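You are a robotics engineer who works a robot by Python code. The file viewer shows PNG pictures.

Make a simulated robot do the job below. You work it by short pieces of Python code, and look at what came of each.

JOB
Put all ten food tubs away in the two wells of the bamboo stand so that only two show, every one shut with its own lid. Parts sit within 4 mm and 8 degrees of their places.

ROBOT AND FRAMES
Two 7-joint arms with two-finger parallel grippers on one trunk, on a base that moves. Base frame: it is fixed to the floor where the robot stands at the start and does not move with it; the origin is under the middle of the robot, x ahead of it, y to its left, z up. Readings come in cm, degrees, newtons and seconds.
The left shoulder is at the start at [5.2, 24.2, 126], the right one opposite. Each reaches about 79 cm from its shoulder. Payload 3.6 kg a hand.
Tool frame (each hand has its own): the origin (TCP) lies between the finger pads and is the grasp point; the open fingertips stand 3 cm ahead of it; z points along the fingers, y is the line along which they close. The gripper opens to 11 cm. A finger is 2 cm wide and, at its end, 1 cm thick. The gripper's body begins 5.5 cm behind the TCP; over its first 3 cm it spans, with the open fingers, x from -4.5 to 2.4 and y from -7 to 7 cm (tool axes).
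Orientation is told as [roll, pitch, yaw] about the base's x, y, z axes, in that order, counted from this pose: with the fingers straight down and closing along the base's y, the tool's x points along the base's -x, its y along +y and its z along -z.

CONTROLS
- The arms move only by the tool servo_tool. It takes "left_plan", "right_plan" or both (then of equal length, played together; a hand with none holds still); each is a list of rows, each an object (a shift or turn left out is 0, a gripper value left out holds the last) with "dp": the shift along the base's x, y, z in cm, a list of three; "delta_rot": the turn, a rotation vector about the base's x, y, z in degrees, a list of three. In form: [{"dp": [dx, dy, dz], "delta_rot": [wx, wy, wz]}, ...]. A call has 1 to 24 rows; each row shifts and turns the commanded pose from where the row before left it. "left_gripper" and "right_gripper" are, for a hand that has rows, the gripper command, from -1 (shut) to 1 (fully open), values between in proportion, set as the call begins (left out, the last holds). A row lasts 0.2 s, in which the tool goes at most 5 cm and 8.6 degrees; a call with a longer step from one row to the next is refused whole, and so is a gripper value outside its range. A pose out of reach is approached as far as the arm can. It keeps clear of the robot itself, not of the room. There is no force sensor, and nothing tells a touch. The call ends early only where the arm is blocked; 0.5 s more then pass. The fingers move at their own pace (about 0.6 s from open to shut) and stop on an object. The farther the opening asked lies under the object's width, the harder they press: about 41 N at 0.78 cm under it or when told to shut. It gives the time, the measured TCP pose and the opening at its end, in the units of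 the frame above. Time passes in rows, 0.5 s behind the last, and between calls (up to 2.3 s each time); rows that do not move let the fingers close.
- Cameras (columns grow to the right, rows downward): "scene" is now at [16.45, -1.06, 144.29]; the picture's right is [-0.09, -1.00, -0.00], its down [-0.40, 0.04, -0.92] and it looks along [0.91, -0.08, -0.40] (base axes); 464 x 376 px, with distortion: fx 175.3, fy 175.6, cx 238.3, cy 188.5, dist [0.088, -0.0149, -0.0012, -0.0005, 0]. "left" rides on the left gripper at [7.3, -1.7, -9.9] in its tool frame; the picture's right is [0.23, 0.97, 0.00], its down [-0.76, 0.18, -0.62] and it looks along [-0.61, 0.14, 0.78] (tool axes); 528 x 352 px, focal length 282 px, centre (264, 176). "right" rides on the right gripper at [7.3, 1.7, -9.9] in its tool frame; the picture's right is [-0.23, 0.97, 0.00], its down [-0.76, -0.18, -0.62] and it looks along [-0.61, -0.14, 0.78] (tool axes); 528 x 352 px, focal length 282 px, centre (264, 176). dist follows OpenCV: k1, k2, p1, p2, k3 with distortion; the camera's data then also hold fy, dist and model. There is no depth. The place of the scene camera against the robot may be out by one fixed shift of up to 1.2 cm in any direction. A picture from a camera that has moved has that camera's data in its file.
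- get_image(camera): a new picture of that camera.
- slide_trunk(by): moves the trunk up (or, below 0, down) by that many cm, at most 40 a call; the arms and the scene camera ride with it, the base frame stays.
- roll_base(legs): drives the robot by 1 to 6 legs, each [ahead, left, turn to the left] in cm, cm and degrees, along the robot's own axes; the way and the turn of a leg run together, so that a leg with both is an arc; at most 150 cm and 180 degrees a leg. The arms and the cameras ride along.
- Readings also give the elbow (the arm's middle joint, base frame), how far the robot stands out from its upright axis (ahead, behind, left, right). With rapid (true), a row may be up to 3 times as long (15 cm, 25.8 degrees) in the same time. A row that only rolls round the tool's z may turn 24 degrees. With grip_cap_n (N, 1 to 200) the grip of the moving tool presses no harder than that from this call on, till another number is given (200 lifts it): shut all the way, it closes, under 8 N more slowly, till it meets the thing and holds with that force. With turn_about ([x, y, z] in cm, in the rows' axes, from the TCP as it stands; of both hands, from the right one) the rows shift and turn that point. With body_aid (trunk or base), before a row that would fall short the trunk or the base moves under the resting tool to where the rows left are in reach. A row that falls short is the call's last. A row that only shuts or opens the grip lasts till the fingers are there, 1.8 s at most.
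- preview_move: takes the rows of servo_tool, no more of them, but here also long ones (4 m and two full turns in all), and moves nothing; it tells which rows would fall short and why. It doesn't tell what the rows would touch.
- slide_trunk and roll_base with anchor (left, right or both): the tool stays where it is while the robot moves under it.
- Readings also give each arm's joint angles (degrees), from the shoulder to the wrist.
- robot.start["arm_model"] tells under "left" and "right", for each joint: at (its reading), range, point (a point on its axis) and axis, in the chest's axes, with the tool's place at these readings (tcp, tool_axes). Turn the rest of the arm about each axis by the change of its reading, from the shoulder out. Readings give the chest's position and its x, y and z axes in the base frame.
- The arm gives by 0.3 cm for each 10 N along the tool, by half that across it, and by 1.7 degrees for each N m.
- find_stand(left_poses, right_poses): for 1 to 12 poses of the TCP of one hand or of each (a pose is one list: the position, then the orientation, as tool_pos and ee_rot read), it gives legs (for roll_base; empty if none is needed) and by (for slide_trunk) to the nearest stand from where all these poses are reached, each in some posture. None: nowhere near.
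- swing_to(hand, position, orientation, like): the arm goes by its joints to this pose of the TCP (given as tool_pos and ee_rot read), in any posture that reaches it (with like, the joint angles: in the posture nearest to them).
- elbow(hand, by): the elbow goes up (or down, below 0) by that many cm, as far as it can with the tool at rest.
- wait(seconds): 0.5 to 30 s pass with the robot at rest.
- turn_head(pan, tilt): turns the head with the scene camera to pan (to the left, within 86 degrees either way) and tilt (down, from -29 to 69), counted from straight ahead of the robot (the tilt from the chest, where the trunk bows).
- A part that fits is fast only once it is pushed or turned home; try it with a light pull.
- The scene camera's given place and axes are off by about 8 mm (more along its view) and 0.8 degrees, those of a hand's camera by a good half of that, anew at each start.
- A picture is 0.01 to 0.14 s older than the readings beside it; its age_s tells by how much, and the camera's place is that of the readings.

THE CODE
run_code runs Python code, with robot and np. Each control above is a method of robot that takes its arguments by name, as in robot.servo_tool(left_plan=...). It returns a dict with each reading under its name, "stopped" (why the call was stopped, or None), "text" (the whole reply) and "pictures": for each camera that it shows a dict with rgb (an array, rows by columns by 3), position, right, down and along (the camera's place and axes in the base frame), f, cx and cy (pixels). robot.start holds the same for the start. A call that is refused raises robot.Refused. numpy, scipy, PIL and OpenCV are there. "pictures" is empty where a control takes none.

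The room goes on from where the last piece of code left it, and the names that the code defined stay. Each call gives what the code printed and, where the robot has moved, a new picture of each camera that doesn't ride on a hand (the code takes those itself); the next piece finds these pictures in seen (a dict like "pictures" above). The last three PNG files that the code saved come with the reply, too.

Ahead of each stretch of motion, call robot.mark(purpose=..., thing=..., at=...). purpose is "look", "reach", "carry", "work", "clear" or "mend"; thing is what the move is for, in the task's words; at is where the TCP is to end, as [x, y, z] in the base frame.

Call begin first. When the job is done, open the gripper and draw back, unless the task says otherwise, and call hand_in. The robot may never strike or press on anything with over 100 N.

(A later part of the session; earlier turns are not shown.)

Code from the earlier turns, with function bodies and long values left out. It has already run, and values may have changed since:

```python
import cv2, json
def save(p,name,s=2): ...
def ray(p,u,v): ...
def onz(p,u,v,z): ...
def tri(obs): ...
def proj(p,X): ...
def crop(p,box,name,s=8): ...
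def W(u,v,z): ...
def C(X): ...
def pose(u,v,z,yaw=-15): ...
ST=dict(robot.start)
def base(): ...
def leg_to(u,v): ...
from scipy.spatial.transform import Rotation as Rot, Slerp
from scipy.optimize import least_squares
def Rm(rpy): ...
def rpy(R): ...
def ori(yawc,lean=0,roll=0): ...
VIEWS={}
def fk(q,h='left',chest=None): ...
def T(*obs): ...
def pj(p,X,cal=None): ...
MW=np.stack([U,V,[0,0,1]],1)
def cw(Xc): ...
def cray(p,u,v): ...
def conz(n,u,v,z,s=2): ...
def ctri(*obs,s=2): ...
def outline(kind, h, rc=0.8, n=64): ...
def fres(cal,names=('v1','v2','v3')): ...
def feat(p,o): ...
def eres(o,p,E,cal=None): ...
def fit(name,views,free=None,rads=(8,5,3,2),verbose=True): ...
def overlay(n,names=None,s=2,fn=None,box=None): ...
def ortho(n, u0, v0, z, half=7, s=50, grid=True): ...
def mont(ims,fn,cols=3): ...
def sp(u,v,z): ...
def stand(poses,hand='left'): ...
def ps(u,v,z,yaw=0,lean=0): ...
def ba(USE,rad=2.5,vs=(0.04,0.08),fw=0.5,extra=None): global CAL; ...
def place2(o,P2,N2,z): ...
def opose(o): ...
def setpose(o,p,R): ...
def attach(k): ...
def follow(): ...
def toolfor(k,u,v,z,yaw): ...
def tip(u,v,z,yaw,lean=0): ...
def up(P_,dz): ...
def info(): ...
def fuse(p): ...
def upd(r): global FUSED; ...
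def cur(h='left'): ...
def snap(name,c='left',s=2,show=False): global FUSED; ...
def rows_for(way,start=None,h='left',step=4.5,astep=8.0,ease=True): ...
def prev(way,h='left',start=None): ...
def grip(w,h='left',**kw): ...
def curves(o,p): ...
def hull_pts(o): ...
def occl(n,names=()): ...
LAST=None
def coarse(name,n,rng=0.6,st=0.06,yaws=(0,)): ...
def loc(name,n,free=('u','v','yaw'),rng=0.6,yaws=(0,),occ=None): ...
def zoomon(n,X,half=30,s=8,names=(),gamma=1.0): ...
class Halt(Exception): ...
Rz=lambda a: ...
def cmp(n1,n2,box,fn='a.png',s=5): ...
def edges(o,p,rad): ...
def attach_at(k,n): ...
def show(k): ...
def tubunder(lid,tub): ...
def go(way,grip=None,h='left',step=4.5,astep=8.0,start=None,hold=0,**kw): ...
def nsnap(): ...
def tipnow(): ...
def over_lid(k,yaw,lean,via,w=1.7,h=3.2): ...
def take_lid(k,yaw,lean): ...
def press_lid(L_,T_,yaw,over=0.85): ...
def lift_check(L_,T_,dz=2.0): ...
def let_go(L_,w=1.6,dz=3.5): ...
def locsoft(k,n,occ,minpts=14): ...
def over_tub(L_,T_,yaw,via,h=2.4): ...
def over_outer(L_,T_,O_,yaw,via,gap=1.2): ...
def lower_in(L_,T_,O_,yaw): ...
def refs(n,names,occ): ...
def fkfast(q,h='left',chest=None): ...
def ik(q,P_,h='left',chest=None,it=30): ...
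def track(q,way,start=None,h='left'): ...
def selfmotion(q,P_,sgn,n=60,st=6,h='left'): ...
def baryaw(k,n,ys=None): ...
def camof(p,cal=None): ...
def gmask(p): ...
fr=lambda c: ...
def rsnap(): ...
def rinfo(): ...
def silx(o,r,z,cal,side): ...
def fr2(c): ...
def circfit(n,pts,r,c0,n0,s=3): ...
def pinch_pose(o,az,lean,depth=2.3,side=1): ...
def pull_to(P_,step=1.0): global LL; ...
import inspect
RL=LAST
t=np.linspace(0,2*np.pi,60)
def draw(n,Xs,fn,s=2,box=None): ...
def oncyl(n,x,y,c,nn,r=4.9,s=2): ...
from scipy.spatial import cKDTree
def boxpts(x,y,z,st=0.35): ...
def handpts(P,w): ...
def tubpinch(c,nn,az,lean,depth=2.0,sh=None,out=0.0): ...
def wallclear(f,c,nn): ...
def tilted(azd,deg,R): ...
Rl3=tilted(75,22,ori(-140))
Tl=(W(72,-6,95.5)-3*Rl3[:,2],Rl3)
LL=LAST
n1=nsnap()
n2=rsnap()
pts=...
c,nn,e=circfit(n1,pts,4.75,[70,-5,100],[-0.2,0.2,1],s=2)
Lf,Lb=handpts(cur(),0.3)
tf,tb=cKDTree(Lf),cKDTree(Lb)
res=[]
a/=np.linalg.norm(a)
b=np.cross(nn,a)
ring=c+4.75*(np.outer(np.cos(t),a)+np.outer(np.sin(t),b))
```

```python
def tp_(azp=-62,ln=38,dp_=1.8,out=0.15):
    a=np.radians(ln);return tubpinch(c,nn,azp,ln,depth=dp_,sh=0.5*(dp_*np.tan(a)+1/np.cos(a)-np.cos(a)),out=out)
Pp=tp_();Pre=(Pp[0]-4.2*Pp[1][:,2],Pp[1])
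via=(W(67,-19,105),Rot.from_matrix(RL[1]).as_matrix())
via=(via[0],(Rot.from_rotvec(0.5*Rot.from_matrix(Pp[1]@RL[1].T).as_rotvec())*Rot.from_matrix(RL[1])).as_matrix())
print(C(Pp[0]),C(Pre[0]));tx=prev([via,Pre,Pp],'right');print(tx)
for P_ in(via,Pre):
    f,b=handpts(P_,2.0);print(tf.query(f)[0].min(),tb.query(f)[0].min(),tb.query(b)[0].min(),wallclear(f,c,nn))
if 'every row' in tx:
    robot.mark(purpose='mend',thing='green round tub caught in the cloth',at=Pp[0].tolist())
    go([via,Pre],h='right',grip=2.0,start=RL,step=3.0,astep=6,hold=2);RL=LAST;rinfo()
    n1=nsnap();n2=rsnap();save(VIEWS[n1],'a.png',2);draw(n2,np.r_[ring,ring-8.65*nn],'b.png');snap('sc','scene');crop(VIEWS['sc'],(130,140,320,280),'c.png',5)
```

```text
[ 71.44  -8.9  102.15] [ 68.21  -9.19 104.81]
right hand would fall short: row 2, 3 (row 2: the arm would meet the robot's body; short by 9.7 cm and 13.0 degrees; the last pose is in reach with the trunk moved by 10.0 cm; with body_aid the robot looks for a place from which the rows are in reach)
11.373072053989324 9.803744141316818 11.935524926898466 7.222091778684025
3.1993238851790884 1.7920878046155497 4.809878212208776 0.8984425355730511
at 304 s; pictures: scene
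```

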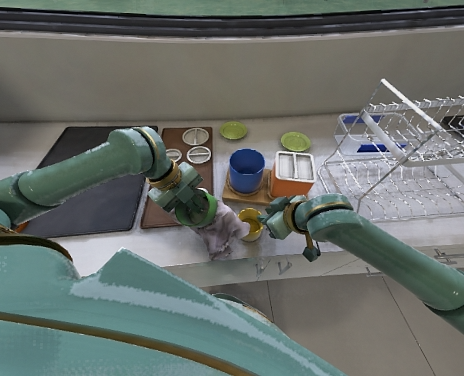

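```python
t0=W(72,-6,95.5)
def xf(P_,th,d): 
    Q=Rot.from_euler('z',th,degrees=True).as_matrix();return t0+MW@np.array(d,float)+Q@(P_[0]-t0),Q@P_[1]
for th,d in [(0,(4,0,1)),(0,(7,0,2)),(15,(3,0,1)),(30,(0,0,0)),(30,(2,1,1)),(45,(0,0,0)),(20,(4,2,0))]:
    a_,b_=xf(Pre,th,d),xf(Pp,th,d)
    print(th,d,'R:',prev([via,a_,b_],'right')[:130],'| L:',prev([xf(LL,th,d)],'left')[:100])
```

```text
0 (4, 0, 1) R: right hand would fall short: row 2, 3 (row 2: the arm would meet the robot's body; short by 7.6 cm and 8.0 degrees; another postur | L: every row is in reach
0 (7, 0, 2) R: every row is in reach | L: every row is in reach
15 (3, 0, 1) R: every row is in reach | L: every row is in reach
30 (0, 0, 0) R: every row is in reach | L: left hand would fall short: row 1, 2 (row 1: joint 4 at its end (1 is at the shoulder); short by 0.3
30 (2, 1, 1) R: every row is in reach | L: left hand would fall short: row 2 (row 2: joint 4 at its end (1 is at the shoulder); short by 0.9 cm
45 (0, 0, 0) R: every row is in reach | L: left hand would fall short: row 1, 2 (row 1: joint 4 at its end (1 is at the shoulder); short by 0.4
20 (4, 2, 0) R: every row is in reach | L: every row is in reach
at 304 s; pictures: scene
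```

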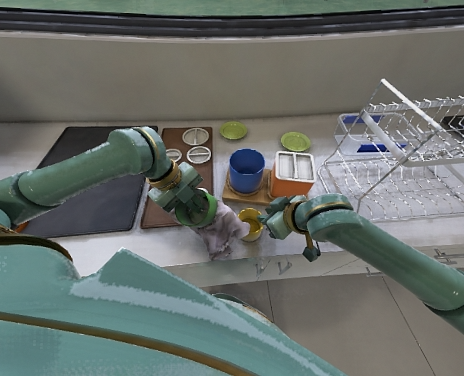

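```python
th,d=20,(5,1,2)
Tl=xf(LL,th,d)
robot.mark(purpose='mend',thing='green round tub caught in the cloth',at=Tl[0].tolist())
go([Tl],start=LL,step=2.0,astep=6,hold=1);LL=LAST;info()
c=C(xf((W(*c),np.eye(3)),th,d)[0]);nn=Rot.from_euler('z',th,degrees=True).apply(nn)
Lf,Lb=handpts(cur(),0.3);tf,tb=cKDTree(Lf),cKDTree(Lb)
Pp=tp_(-42);Pre=(Pp[0]-4.5*Pp[1][:,2],Pp[1])
via=(W(69,-19,105),(Rot.from_rotvec(0.5*Rot.from_matrix(Pp[1]@RL[1].T).as_rotvec())*Rot.from_matrix(RL[1])).as_matrix())
print(C(Pp[0]),C(Pre[0]));tx=prev([via,Pre,Pp],'right');print(tx)
for P_ in(via,Pre,Pp):
    f,b=handpts(P_,2.0);print(tf.query(f)[0].min(),tb.query(f)[0].min(),tb.query(b)[0].min(),wallclear(f,c,nn))
def mkring():
    a=np.cross(nn,[1,0,0]);a/=np.linalg.norm(a);b=np.cross(nn,a);t=np.linspace(0,2*np.pi,60);r=c+4.75*(np.outer(np.cos(t),a)+np.outer(np.sin(t),b));return np.r_[r,r-8.65*nn]
if 'every row' in tx:
    robot.mark(purpose='mend',thing='green round tub caught in the cloth',at=Pp[0].tolist())
    go([via,Pre],h='right',grip=2.0,start=RL,step=3.0,astep=6,hold=2);RL=LAST;rinfo()
n1=nsnap();n2=rsnap();draw(n1,mkring(),'a.png');draw(n2,mkring(),'b.png');snap('sc','scene');crop(VIEWS['sc'],(130,120,320,260),'c.png',5)
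```

```text
at [ 77.11  -3.8  100.34] err [0.21 0.08 0.06] 0.4 w 0.3 t 305.2
q [5.6, 60.6, -6.4, 139.0, 101.3, -104.5, -9.8] elbow [ 67.63  29.71 110.17] trunk -0.1
[ 77.47  -7.92 104.15] [ 74.31  -9.39 107.  ]
every row is in reach
13.254893430863246 12.165970998678825 14.480220894398549 7.932757191205187
3.4139259953671415 1.7989039735349808 5.006847949486534 1.1303869159045927
0.5123145209699757 1.75382745086038 1.3548544979587784 0.4028187357291499
at [ 74.23  -9.27 107.15] err [-0.08  0.12  0.15] 0.3 w 1.95 t 307.9
rq [63.3, -6.0, -80.7, 110.6, 51.6, -93.6, 46.1] elbow [ 52.82 -41.82 109.93]
at 308 s; pictures: scene, a.png, b.png, c.png
```

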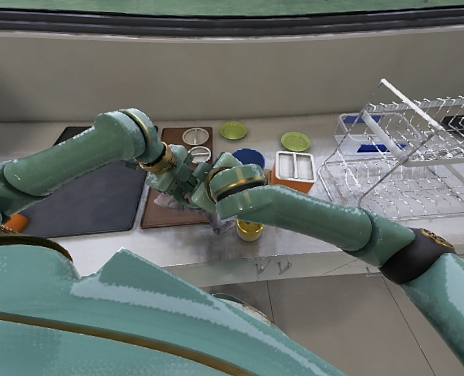

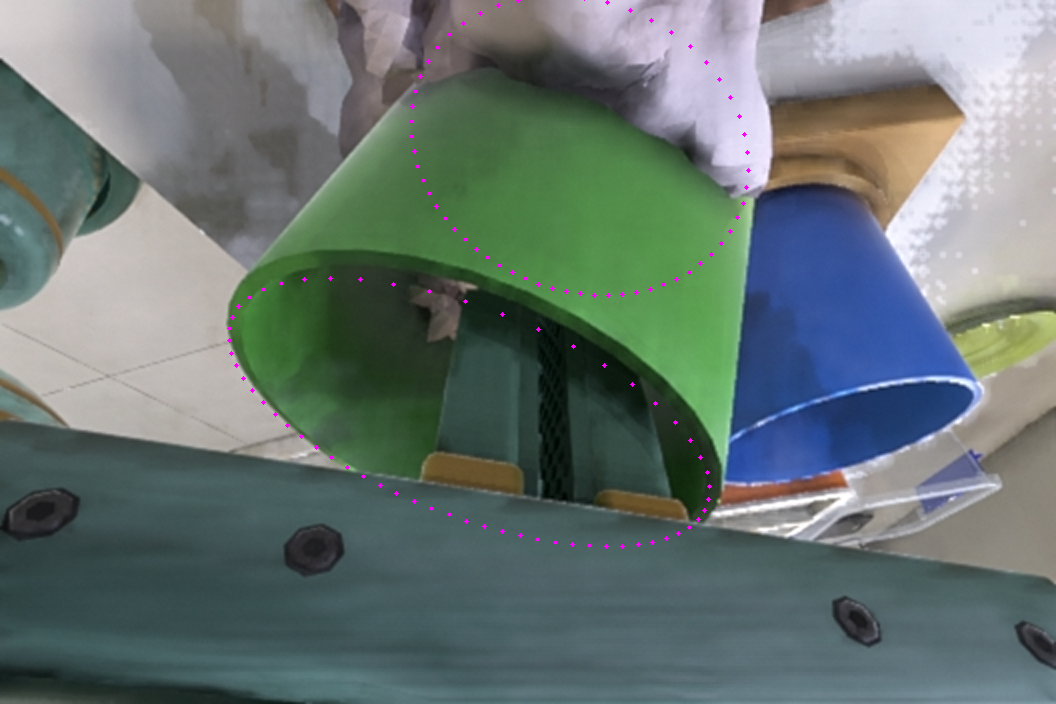

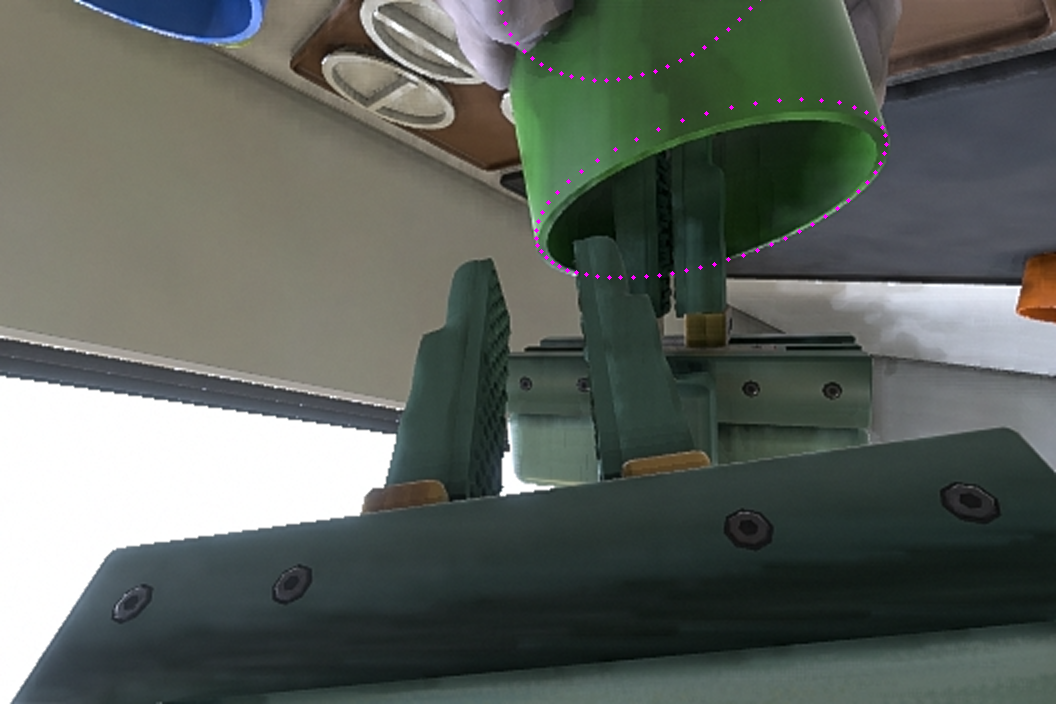

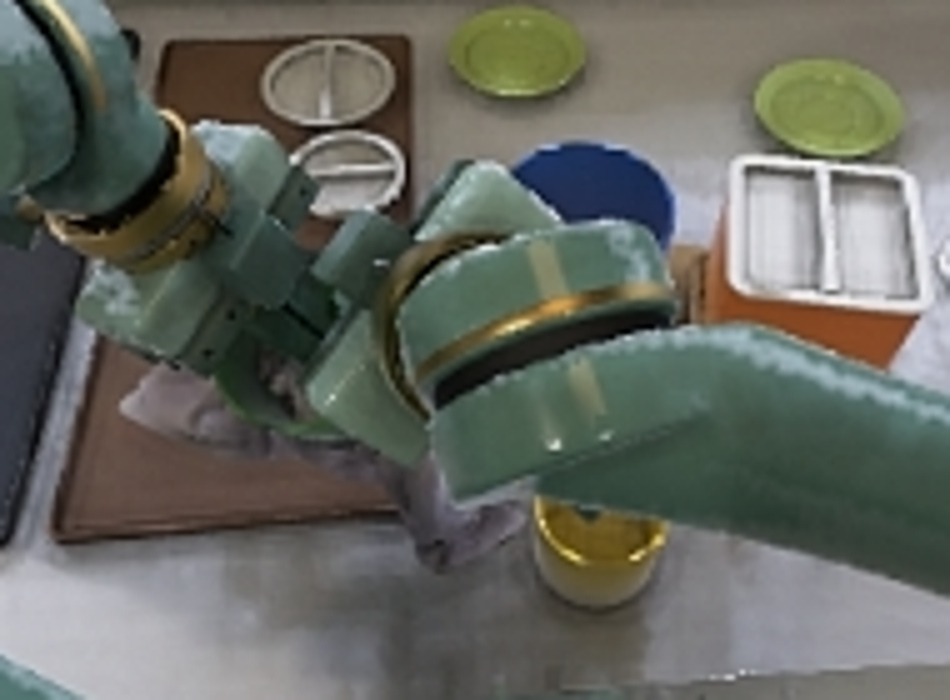

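```python
def circ2(obs,r,c0,n0,s=2):
    def model(x,p):
        nn=x[3:]/np.linalg.norm(x[3:]);a=np.cross(nn,[1,0,0]);a/=np.linalg.norm(a);b=np.cross(nn,a);t=np.linspace(0,2*np.pi,720)
        return pj(p,cw(x[:3]+r*(np.outer(np.cos(t),a)+np.outer(np.sin(t),b)))).astype(np.float32)
    def f(x):
        out=[]
        for n,pts in obs:
            q=model(x,VIEWS[n]);out+=[cv2.pointPolygonTest(q,(float(u)/s,float(v)/s),True) for u,v in pts]
        return np.r_[out,10*(np.linalg.norm(x[3:])-1)]
    s_=least_squares(f,np.r_[c0,n0],jac=lambda x:np.array([(f(x+e*0.02)-f(x-e*0.02))/0.04 for e in np.eye(6)]).T)
    return s_.x[:3],s_.x[3:]/np.linalg.norm(s_.x[3:]),np.abs(s_.fun).max()
pl=[(235,320),(243,292),(280,266),(340,258),(410,265),(480,285),(560,320),(630,362),(685,410),(715,460),(716,500),(250,370),(290,420),(350,466)]
pr=[(544,243),(556,213),(600,176),(660,146),(730,123),(800,115),(850,119),(878,138),(877,165),(840,200),(790,230),(740,253),(560,265)]
print(circ2([(n1,pl)],4.75,c,nn));print(circ2([(n2,pr)],4.75,c,nn))
c,nn,e=circ2([(n1,pl),(n2,pr)],4.75,c,nn);print(c,nn,e)
for azp in(-42,-48):
  for out in(0.0,0.15):
    Pp=tp_(azp,out=out);f,b=handpts(Pp,2.0);print(azp,out,C(Pp[0]),tf.query(f)[0].min(),tb.query(f)[0].min(),tb.query(b)[0].min(),wallclear(f,c,nn))
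draw(n2,mkring(),'b.png')
```

```text
(array([ 75.25,  -4.1 , 101.79]), array([-0.4 ,  0.21,  0.89]), np.float64(0.7358365643319892))
(array([ 75.46,  -3.81, 101.65]), array([-0.37,  0.22,  0.9 ]), np.float64(0.741799737071226))
[ 75.25  -4.07 101.86] [-0.4   0.22  0.89] 3.485096228959212
-42 0.0 [ 77.47  -7.51 104.32] 0.31415470005564317 1.3409196273535144 0.8309271500858944 0.5303912920291574
-42 0.15 [ 77.57  -7.6  104.38] 0.33342991565151553 1.3377888422486774 0.872552207566426 0.40281873572915733
-48 0.0 [ 77.08  -7.8  104.22] 0.4793758970214782 1.4808449824285386 1.0034330520546835 0.5303912920291534
-48 0.15 [ 77.17  -7.9  104.28] 0.5985056328024376 1.510107950005872 1.079494602838314 0.4028187357291576
at 308 s; pictures: b.png
```

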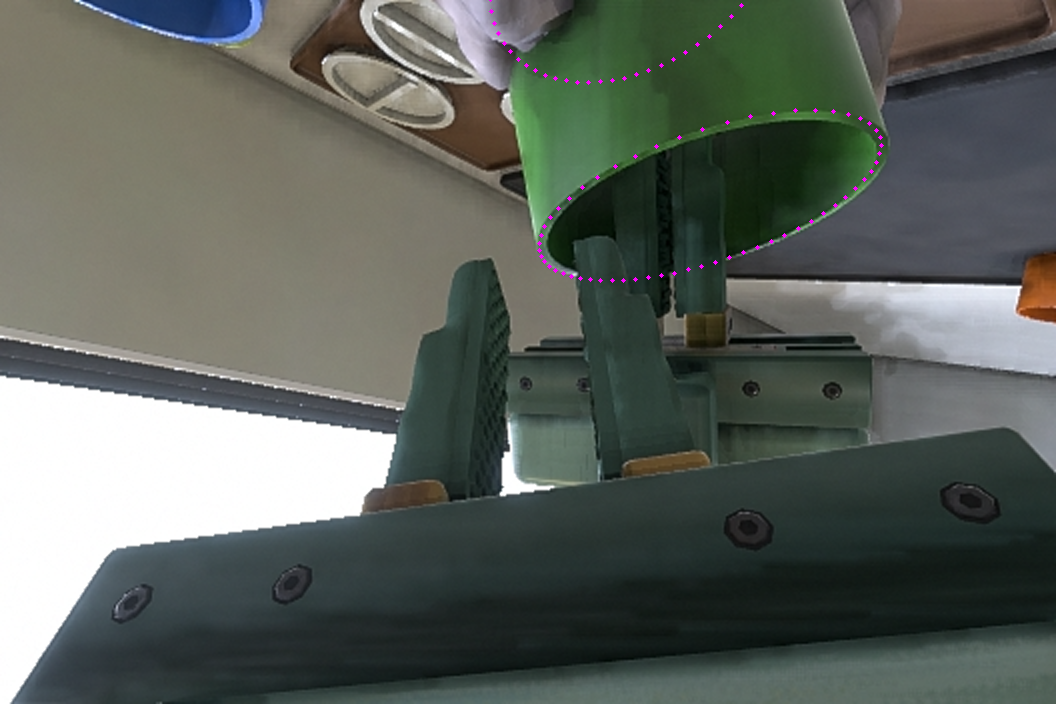

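```python
c=np.array([75.42,-3.87,101.68]);nn=np.array([-0.38,0.22,0.9]);nn/=np.linalg.norm(nn)
Pp=tp_(-46,out=0.12);P2=(Pp[0]-2.6*Pp[1][:,2],Pp[1])
go([P2,Pp],h='right',start=RL,step=1.0,astep=4,hold=1);RL=LAST
print('left err',C(cur()[0]-LL[0]))
n2=rsnap();save(VIEWS[n2],'a.png',2)
if np.linalg.norm(cur('right')[0]-RL[0])<0.35:
    grip(0,h='right');print('left err',C(cur()[0]-LL[0]))
n2=rsnap();save(VIEWS[n2],'b.png',2);n1=nsnap();save(VIEWS[n1],'c.png',2)
```

```text
at [ 77.33  -7.72 104.29] err [-0.16 -0.13  0.2 ] 0.47 w 1.95 t 310.7
left err [0.17 0.09 0.06]
grip 0.51 [ 77.35  -7.71 104.32] [-33.7, -40.6, 51.1]
left err [0.21 0.1  0.1 ]
at 313 s; pictures: scene, a.png, b.png, c.png
```

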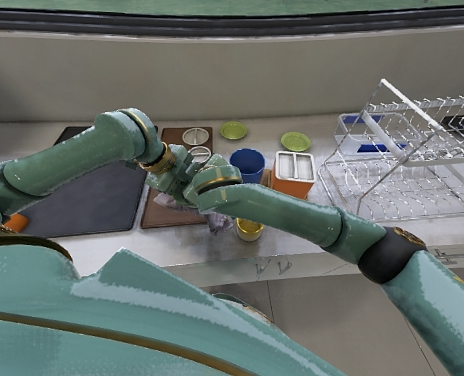

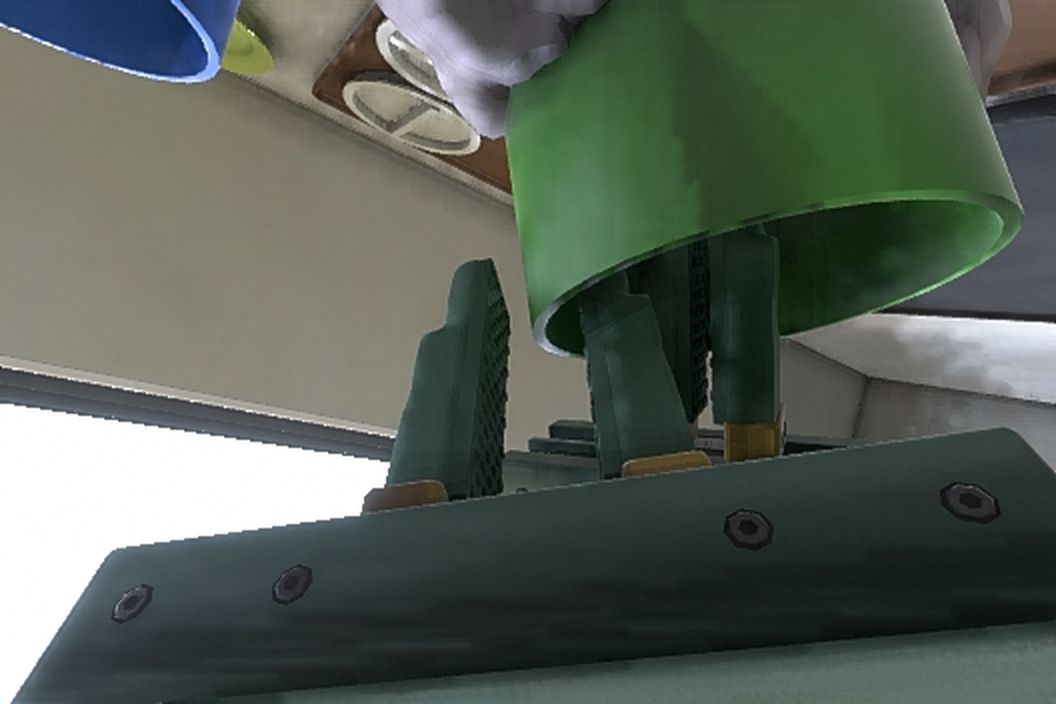

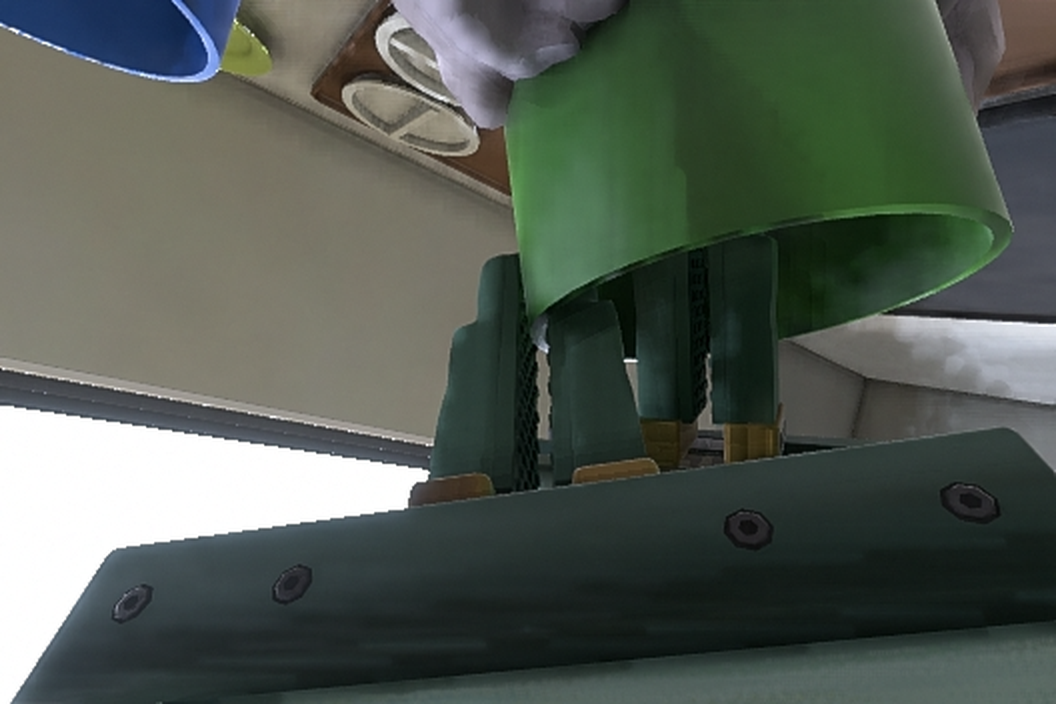

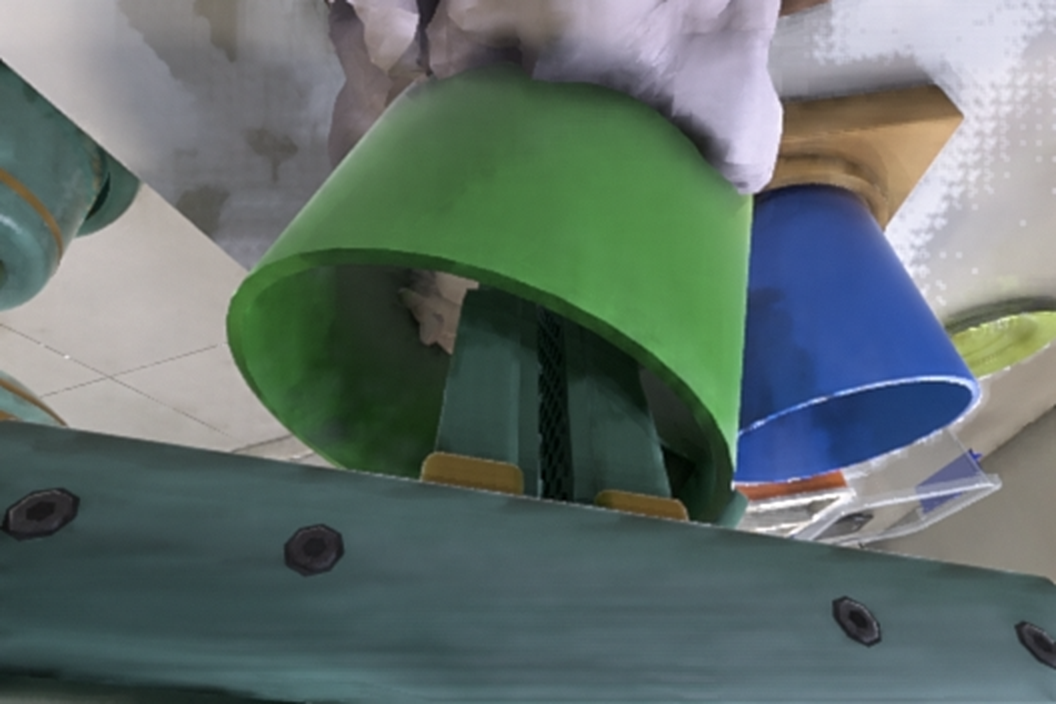

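```python
t1=C(LL[0]+3*LL[1][:,2]);e_=np.array([-0.15,0.33,0.93]);R0=LL[1].copy()
def Lp(s):
    R=tilted(0,min(s,10)*1.3,R0);return W(*(t1+s*e_))-3*R[:,2],R
rf,rb=handpts(cur('right'),0.5);trf,trb=cKDTree(rf),cKDTree(rb)
for s in(0,1.5,3,5,7,9,12):
    f,b=handpts(Lp(s),0.3);print(s,*['%.1f'%x for x in(trf.query(f)[0].min(),trb.query(f)[0].min(),trf.query(b)[0].min(),trb.query(b)[0].min(),wallclear(f,c,nn))])
tx=prev([Lp(s) for s in(1.5,3,5,7,9,12)],'left');print(tx)
if 'every row' in tx:
    robot.mark(purpose='mend',thing='cloth caught on the green round tub',at=Lp(12)[0].tolist())
    for s in(1.5,3,4.5):
        if pull_to(Lp(s),0.75)>0.55: break
n2=rsnap();save(VIEWS[n2],'b.png',2);n1=nsnap();save(VIEWS[n1],'a.png',2)
```

```text
0 1.8 4.2 0.2 0.7 0.7
1.5 1.8 4.1 1.4 0.7 0.8
3 1.9 4.0 2.5 0.8 1.1
5 2.0 3.8 4.2 1.0 1.6
7 2.7 3.6 6.1 1.5 2.2
9 3.3 3.3 8.1 3.0 3.5
12 4.5 3.3 10.9 5.3 6.2
every row is in reach
at [ 76.95  -3.49 101.67] err [ 0.17 -0.11 -0.01] 136.05 w 0.31 t 316.1
   right err [-0.09 -0.11  0.15] [105.3  -18.87 -84.18] w 0.51
at [ 76.78  -2.99 103.13] err [ 0.14 -0.1   0.06] 135.93 w 0.31 t 317.5
   right err [-0.   -0.02  0.12] [105.56 -19.17 -84.15] w 0.48
at [ 76.46  -2.6  104.38] err [-0.05 -0.2  -0.08] 136.18 w 0.31 t 318.7
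   right err [-0.07  0.09  0.18] [105.8  -19.39 -84.4 ] w 0.49
at 319 s; pictures: scene, b.png, a.png
```

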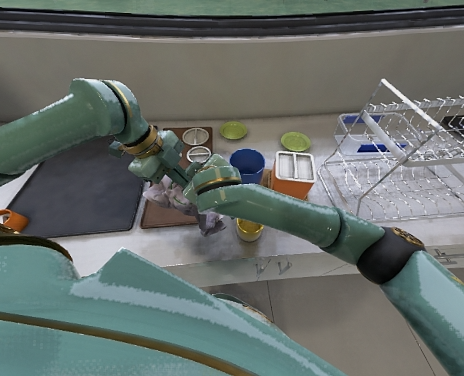

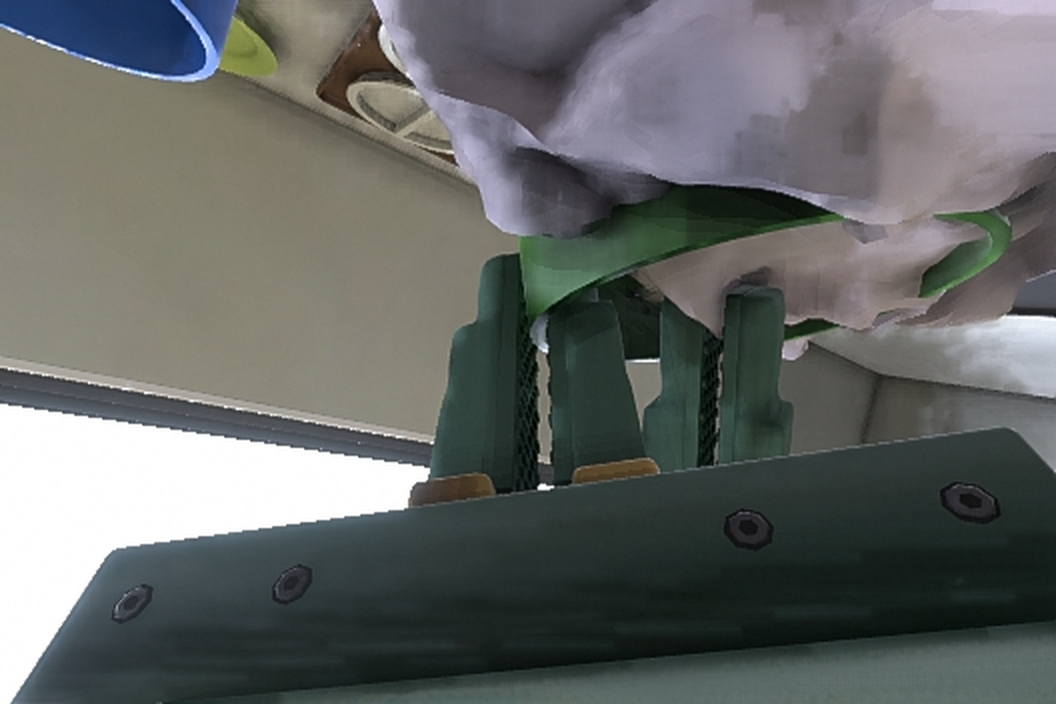

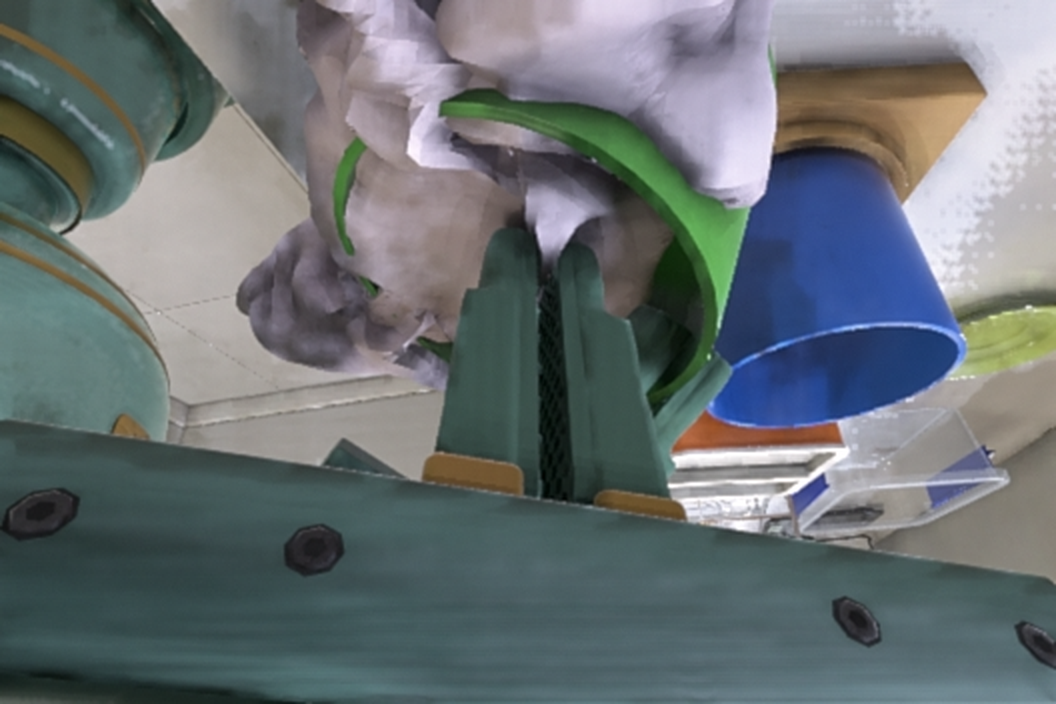

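```python
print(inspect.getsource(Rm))
RL0=R0.copy();R0=np.diag([-1.,1,-1])
def Lp(s):
    R=tilted(0,min(s,10)*1.3,RL0);return W(*(t1+s*e_))-3*R[:,2],R
print(Rot.from_matrix(cur()[1]@LL[1].T).as_rotvec(degrees=True),Rot.from_matrix(cur('right')[1]@RL[1].T).as_rotvec(degrees=True))
import types,dis
mine={'t','a','b','c','d','e','f','s','th','t0','t1','tf','tb','rf','rb','xf','draw','res','via','mid','ring','pl','pr','Lf','Lb','Lp','Pp','Pre','P2','e_','ax','az','b1','o4','tx','Tl','nn','pts','n1','n2','ln','sh','out','tilted','boxpts','handpts','oncyl','circ2','r','q'}
def gl(code):
    S={i.argval for i in dis.get_instructions(code) if i.opname=='LOAD_GLOBAL'}
    for k in code.co_consts:
        if isinstance(k,types.CodeType): S|=gl(k)
    return S
ALLG=set()
for k,v in list(globals().items()):
    if isinstance(v,types.FunctionType) and v.__globals__ is globals():
        g=gl(v.__code__);ALLG|=g
        if g&mine: print(k,g&mine)
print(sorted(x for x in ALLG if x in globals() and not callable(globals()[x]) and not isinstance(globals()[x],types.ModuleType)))
```

```text
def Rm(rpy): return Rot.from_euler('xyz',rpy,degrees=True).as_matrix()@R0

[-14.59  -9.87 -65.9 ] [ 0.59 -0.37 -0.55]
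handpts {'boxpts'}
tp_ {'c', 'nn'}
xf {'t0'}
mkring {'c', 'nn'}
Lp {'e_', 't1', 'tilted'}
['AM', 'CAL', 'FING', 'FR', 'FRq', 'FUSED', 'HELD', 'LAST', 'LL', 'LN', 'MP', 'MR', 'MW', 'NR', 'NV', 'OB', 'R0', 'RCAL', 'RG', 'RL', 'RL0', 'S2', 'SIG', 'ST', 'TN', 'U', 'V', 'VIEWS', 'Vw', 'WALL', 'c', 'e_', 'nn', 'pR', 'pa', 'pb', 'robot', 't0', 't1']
at 319 s; pictures: none, as the robot has not moved
```

```python
n1=nsnap()
print(Rot.from_matrix(cur()[1]@LL[1].T).as_rotvec(degrees=True),C(cur()[0]-LL[0]),Rot.from_matrix(Rm(ST['left_ee_rot'])@LL[1].T).as_rotvec(degrees=True));info()
```

```text
[-0.39  0.39 -0.26] [-0.08 -0.16 -0.09] [-0.39  0.32 -0.28]
q [7.7, 68.3, -1.4, 138.5, 117.0, -103.6, -8.2] elbow [ 68.94  31.2  114.3 ] trunk -0.1
at 319 s; pictures: none, as the robot has not moved
```

```python
for s in(6,7.5,9.5):
    if pull_to(Lp(s),0.75)>0.55: break
info();n2=rsnap();save(VIEWS[n2],'b.png',2);n1=nsnap();save(VIEWS[n1],'a.png',2);snap('sc','scene');crop(VIEWS['sc'],(110,110,300,260),'c.png',5)
```

```text
at [ 76.44  -2.11 105.9 ] err [ 0.06 -0.21  0.05] 0.64 w 0.3 t 320.6
   right err [-0.17  0.25  0.21] [ 0.59 -0.07  0.05] w 0.49
at [ 76.37  -1.86 107.07] err [ 0.12 -0.45 -0.16] 0.69 w 0.3 t 321.8
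   right err [-0.32  0.4   0.58] [ 1.21 -0.1   0.28] w 0.49
at [ 76.17  -1.22 108.48] err [ 0.1  -0.47 -0.59] 0.98 w 0.31 t 323.2
   right err [-0.54  0.87  1.1 ] [ 2.14 -0.39  0.41] w 0.49
q [7.6, 75.8, 5.1, 136.8, 131.7, -102.9, -7.7] elbow [ 69.41  32.49 118.22] trunk -0.3
at 324 s; pictures: scene, b.png, a.png, c.png
```

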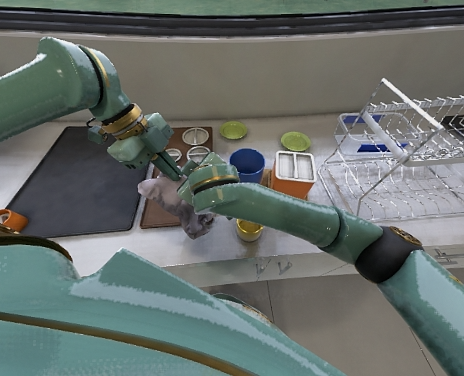

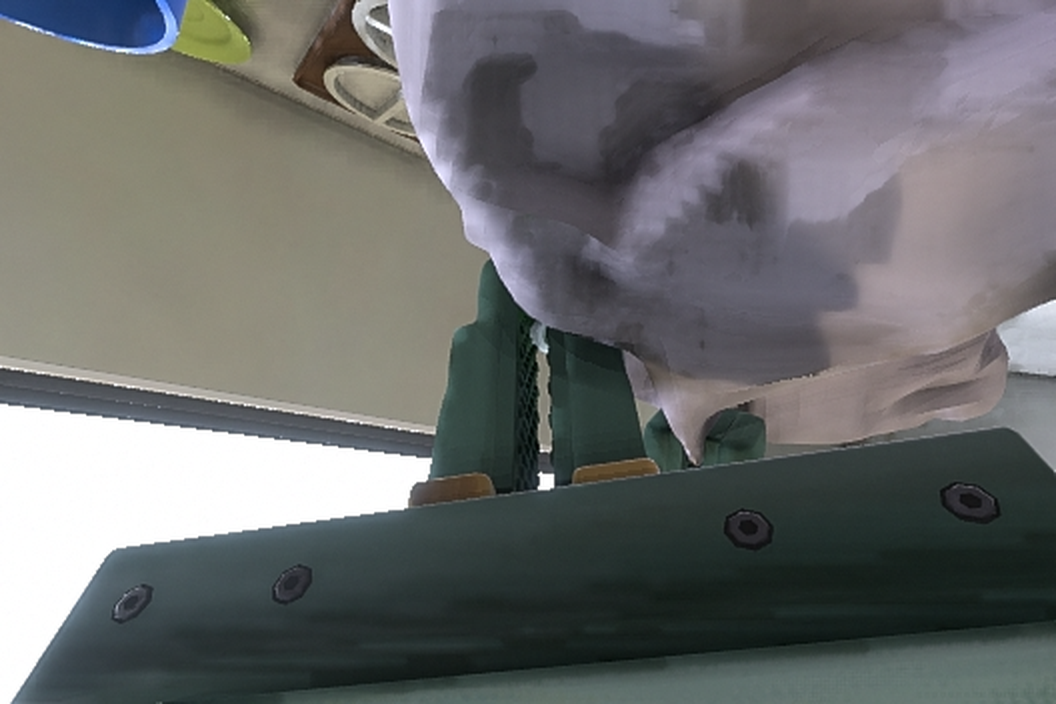

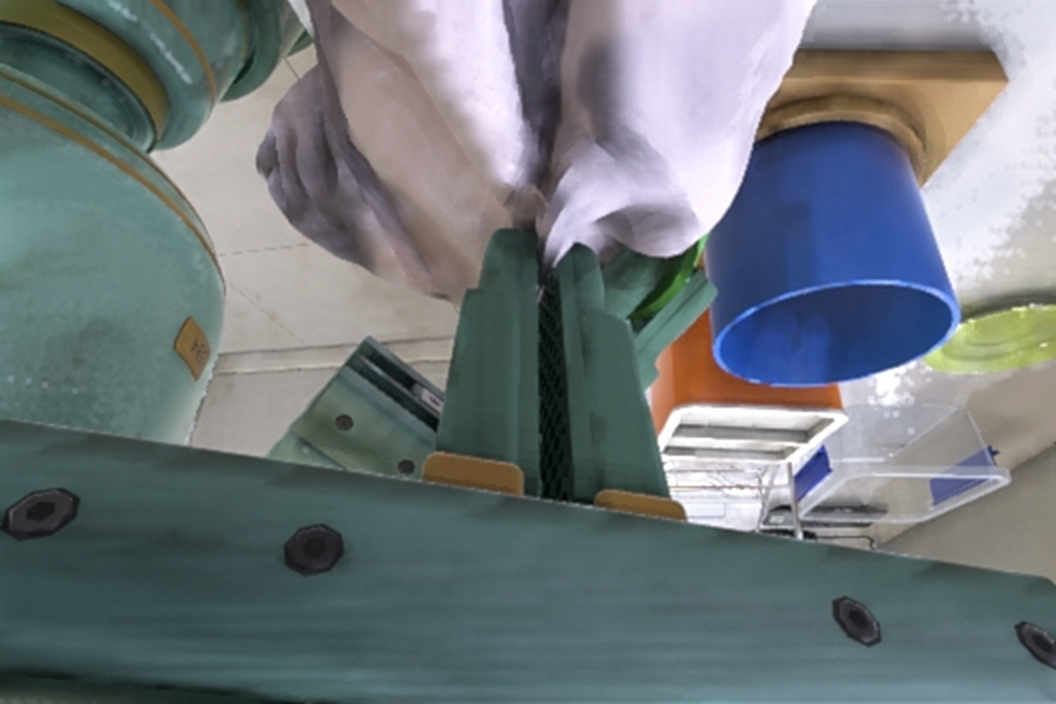

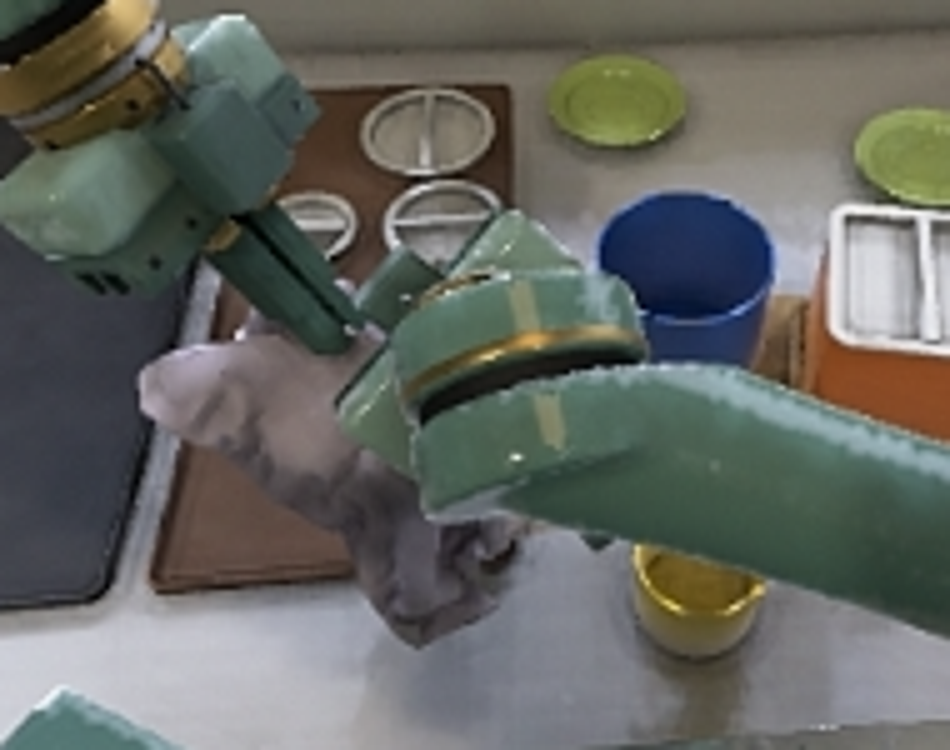

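```python
crop(VIEWS[n2],(200,80,400,250),'b.png',5);crop(VIEWS[n1],(240,70,400,220),'a.png',6)
Qr=cur('right');print(C(Qr[0]),C(Qr[0]+3*Qr[1][:,2]),tipnow())
def intool(n,x,y,plane_y,s=2):
    o,d=cray(VIEWS[n],x/s,y/s);o=Qr[1].T@(o-Qr[0]);d=Qr[1].T@d;return o+d*(plane_y-o[1])/d[1]
print(Qr[1].T@(cur()[0]+3*cur()[1][:,2]-Qr[0]),Qr[1].T@(W(*c)-RL[0]))
```

```text
[ 76.95  -6.71 105.19] [ 79.12  -5.84 103.31] [ 75.64  -2.31 105.63]
[-2.84  3.64  0.06] [-0.23  4.76  1.1 ]
at 324 s; pictures: b.png, a.png
```

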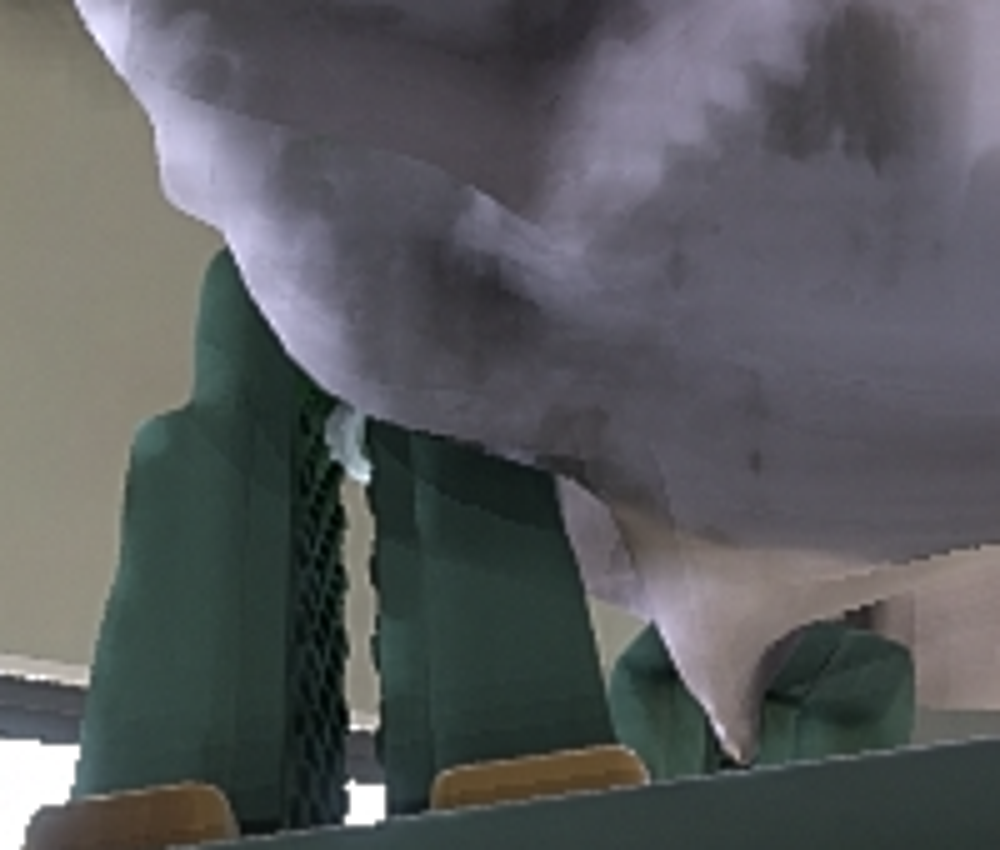

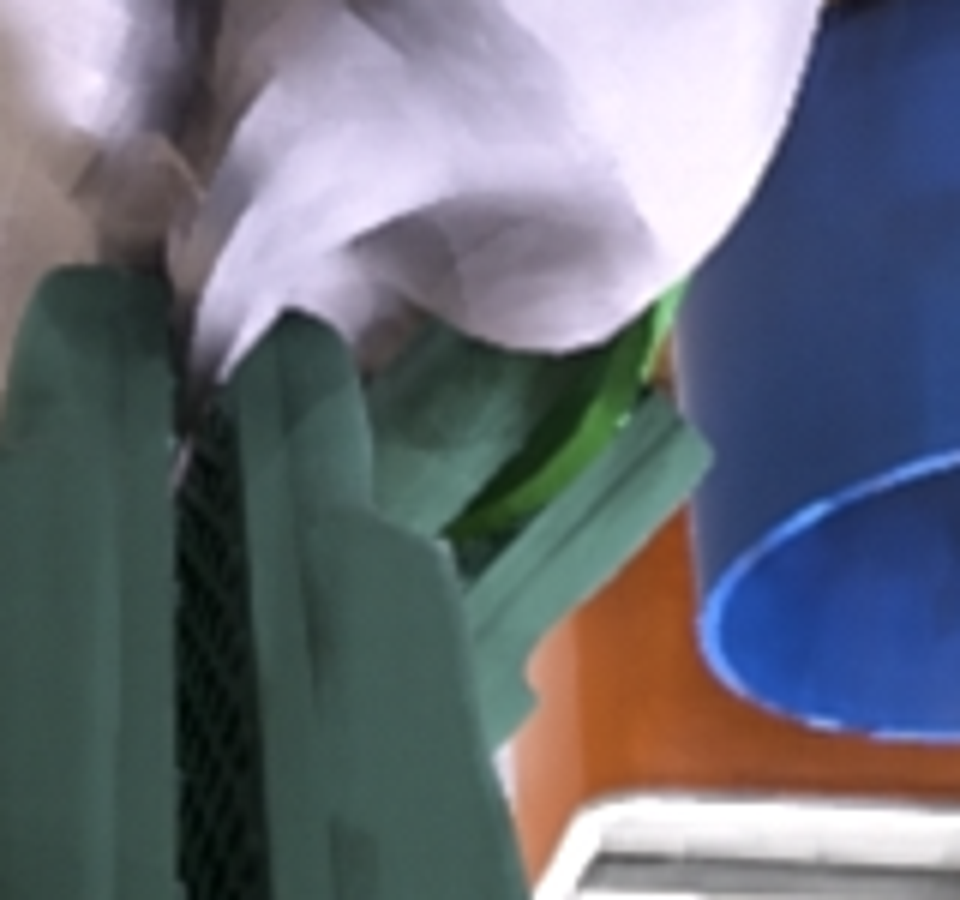

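```python
from scipy.spatial.transform import Slerp
c0=c.copy();n0=nn.copy()
Q0=Rot.align_vectors([n0],[[0,0,1]])[0].as_matrix()@Rot.from_euler('z',-46,degrees=True).as_matrix()   # tub frame: er,et,n (counter axes)
def tubframe(azp,taz,tdeg):
    a=np.radians(taz);return Rot.from_rotvec(np.array([-np.sin(a),np.cos(a),0])*np.radians(tdeg)).as_matrix()@Rot.from_euler('z',azp,degrees=True).as_matrix()
RL_0=RL
def Rfor(cc,Q):
    D=MW@Q@Q0.T@MW.T;return W(*cc)+D@(RL_0[0]-W(*c0)),D@RL_0[1]
def Lfor(cc,Q,rel,R): return W(*(cc+Q@np.array(rel)))-3*R[:,2],R
for s in(4.5,5.5,6,9.5): print(s,Q0.T@(t1+s*e_-c0))
def clr(L_,R_,cc,Q):
    f,b=handpts(L_,0.3);g,h=handpts(R_,0.5);tg,th_=cKDTree(g),cKDTree(h)
    return ['%.1f'%x for x in(tg.query(f)[0].min(),th_.query(f)[0].min(),tg.query(b)[0].min(),th_.query(b)[0].min(),wallclear(f,cc,Q[:,2]))]
Q2=tubframe(-42,-60,8);Qm=Slerp([0,1],Rot.from_matrix([Q0,Q2]))(0.6).as_matrix()
La=Lp(5.5);Rl4=tilted(60,34,ori(-128));Rlm=Slerp([0,1],Rot.from_matrix([La[1],Rl4]))(0.6).as_matrix()
c2=c0+np.array([0.5,0.5,-0.5])
KK=[(La,RL,c0,Q0),(Lfor(c2,Qm,(0.6,-0.5,1.0),Rlm),Rfor(c2,Qm),c2,Qm)]
for rel in[(0.5,-2.2,1.3),(0.3,-3.8,1.8),(-1,-4.8,3.6),(-3.5,-5.2,6.5)]: KK.append((Lfor(c2,Q2,rel,Rl4),Rfor(c2,Q2),c2,Q2))
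for K_ in KK: print(C(K_[0][0]),C(K_[1][0]),clr(*K_))
print(prev([K_[0] for K_ in KK],'left'));print(prev([K_[1] for K_ in KK[1:3]],'right'))
```

```text
4.5 [ 0.32  0.88 -0.26]
5.5 [0.4  1.12 0.7 ]
6 [0.44 1.24 1.19]
9.5 [0.71 2.09 4.57]
[ 76.42  -2.07 105.39] [ 77.49  -7.58 104.09] ['1.4', '3.8', '6.1', '2.6', '1.8']
[ 76.49  -2.79 104.81] [ 78.66  -7.3  102.13] ['1.3', '3.1', '6.5', '2.8', '2.8']
[ 75.74  -4.03 104.79] [ 78.88  -7.26 101.07] ['1.2', '2.1', '6.5', '2.9', '2.2']
[ 74.56  -5.15 105.25] [ 78.88  -7.26 101.07] ['1.4', '0.5', '6.0', '2.2', '1.6']
[ 73.05  -5.24 107.16] [ 78.88  -7.26 101.07] ['2.7', '0.0', '7.1', '2.7', '2.8']
[ 71.14  -4.24 110.34] [ 78.88  -7.26 101.07] ['5.3', '0.1', '9.7', '4.9', '5.9']
every row is in reach
every row is in reach
at 325 s; pictures: scene
```

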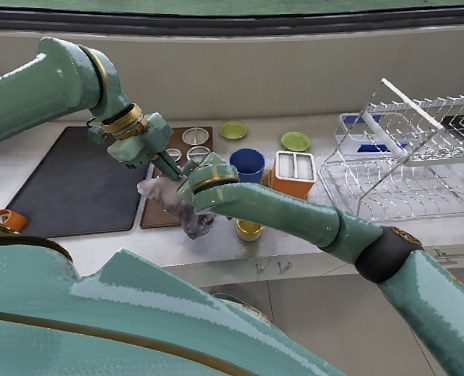

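```python
KK=KK[:2]
for rel in[(0.3,-2.2,1.0),(-0.3,-3.4,1.1),(-1.6,-3.6,1.6),(-3.2,-3.5,2.4),(-5.2,-3.2,3.8),(-8,-2.5,7)]: KK.append((Lfor(c2,Q2,rel,Rl4),Rfor(c2,Q2),c2,Q2))
for K_ in KK: print(C(K_[0][0]),clr(*K_))
def lin(P_,Q_,n):
    rv=Rot.from_matrix(Q_[1]@P_[1].T).as_rotvec(degrees=True)
    return [{'dp':((Q_[0]-P_[0])/n).tolist(),'delta_rot':(rv/n).tolist()} for _ in range(n)]
def errs():
    eL=C(cur()[0]-LL[0]);eR=C(cur('right')[0]-RL[0]);print('errL',eL,'errR',eR,Rot.from_matrix(cur('right')[1]@RL[1].T).as_rotvec(degrees=True),'w',ST['left_gripper_width'],ST['right_gripper_width']);return max(np.linalg.norm(eL),np.linalg.norm(eR))
def both(segs):
    global LL,RL
    lp=[];rp=[];a,b=LL,RL
    for A,B,n in segs: lp+=lin(a,A,n);rp+=lin(b,B,n);a,b=A,B
    tx=robot.preview_move(left_plan=lp,right_plan=rp)['text']
    if 'fall short' in tx: raise Halt(tx)
    r=upd(robot.servo_tool(left_plan=lp,right_plan=rp))
    if r.get('stopped'): raise Halt(r['text'])
    LL,RL=a,b;return errs()
robot.mark(purpose='mend',thing='cloth caught on the green round tub',at=KK[-1][0][0].tolist())
both([(KK[0][0],KK[0][1],4),(KK[1][0],KK[1][1],5),(KK[2][0],KK[2][1],4)])
info();rinfo();n2=rsnap();save(VIEWS[n2],'b.png',2);n1=nsnap();save(VIEWS[n1],'a.png',2)
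```

```text
[ 76.42  -2.07 105.39] ['1.4', '3.8', '6.1', '2.6', '1.8']
[ 76.49  -2.79 104.81] ['1.3', '3.1', '6.5', '2.8', '2.8']
[ 75.57  -3.87 104.52] ['1.4', '2.3', '6.4', '2.9', '1.9']
[ 74.33  -4.37 104.65] ['2.0', '1.3', '5.8', '2.2', '1.2']
[ 73.27  -3.72 105.31] ['3.3', '0.8', '6.4', '2.6', '1.0']
[ 72.22  -2.68 106.32] ['4.9', '0.6', '7.4', '3.5', '1.6']
[ 71.04  -1.31 107.98] ['6.9', '2.0', '9.2', '5.3', '3.3']
[ 69.66   0.68 111.55] ['9.9', '4.7', '13.0', '9.0', '7.0']
errL [ 0.15 -0.13 -0.  ] errR [-0.22  0.05  0.2 ] [ 0.54 -0.33 -0.13] w 0.3 0.46
q [8.0, 64.1, -0.8, 131.2, 129.2, -103.1, -23.2] elbow [ 68.76  30.26 112.06] trunk -0.3
rq [60.5, -11.1, -73.0, 83.5, 76.0, -76.4, 29.3] elbow [ 53.32 -39.06 109.16]
at 329 s; pictures: scene, b.png, a.png
```

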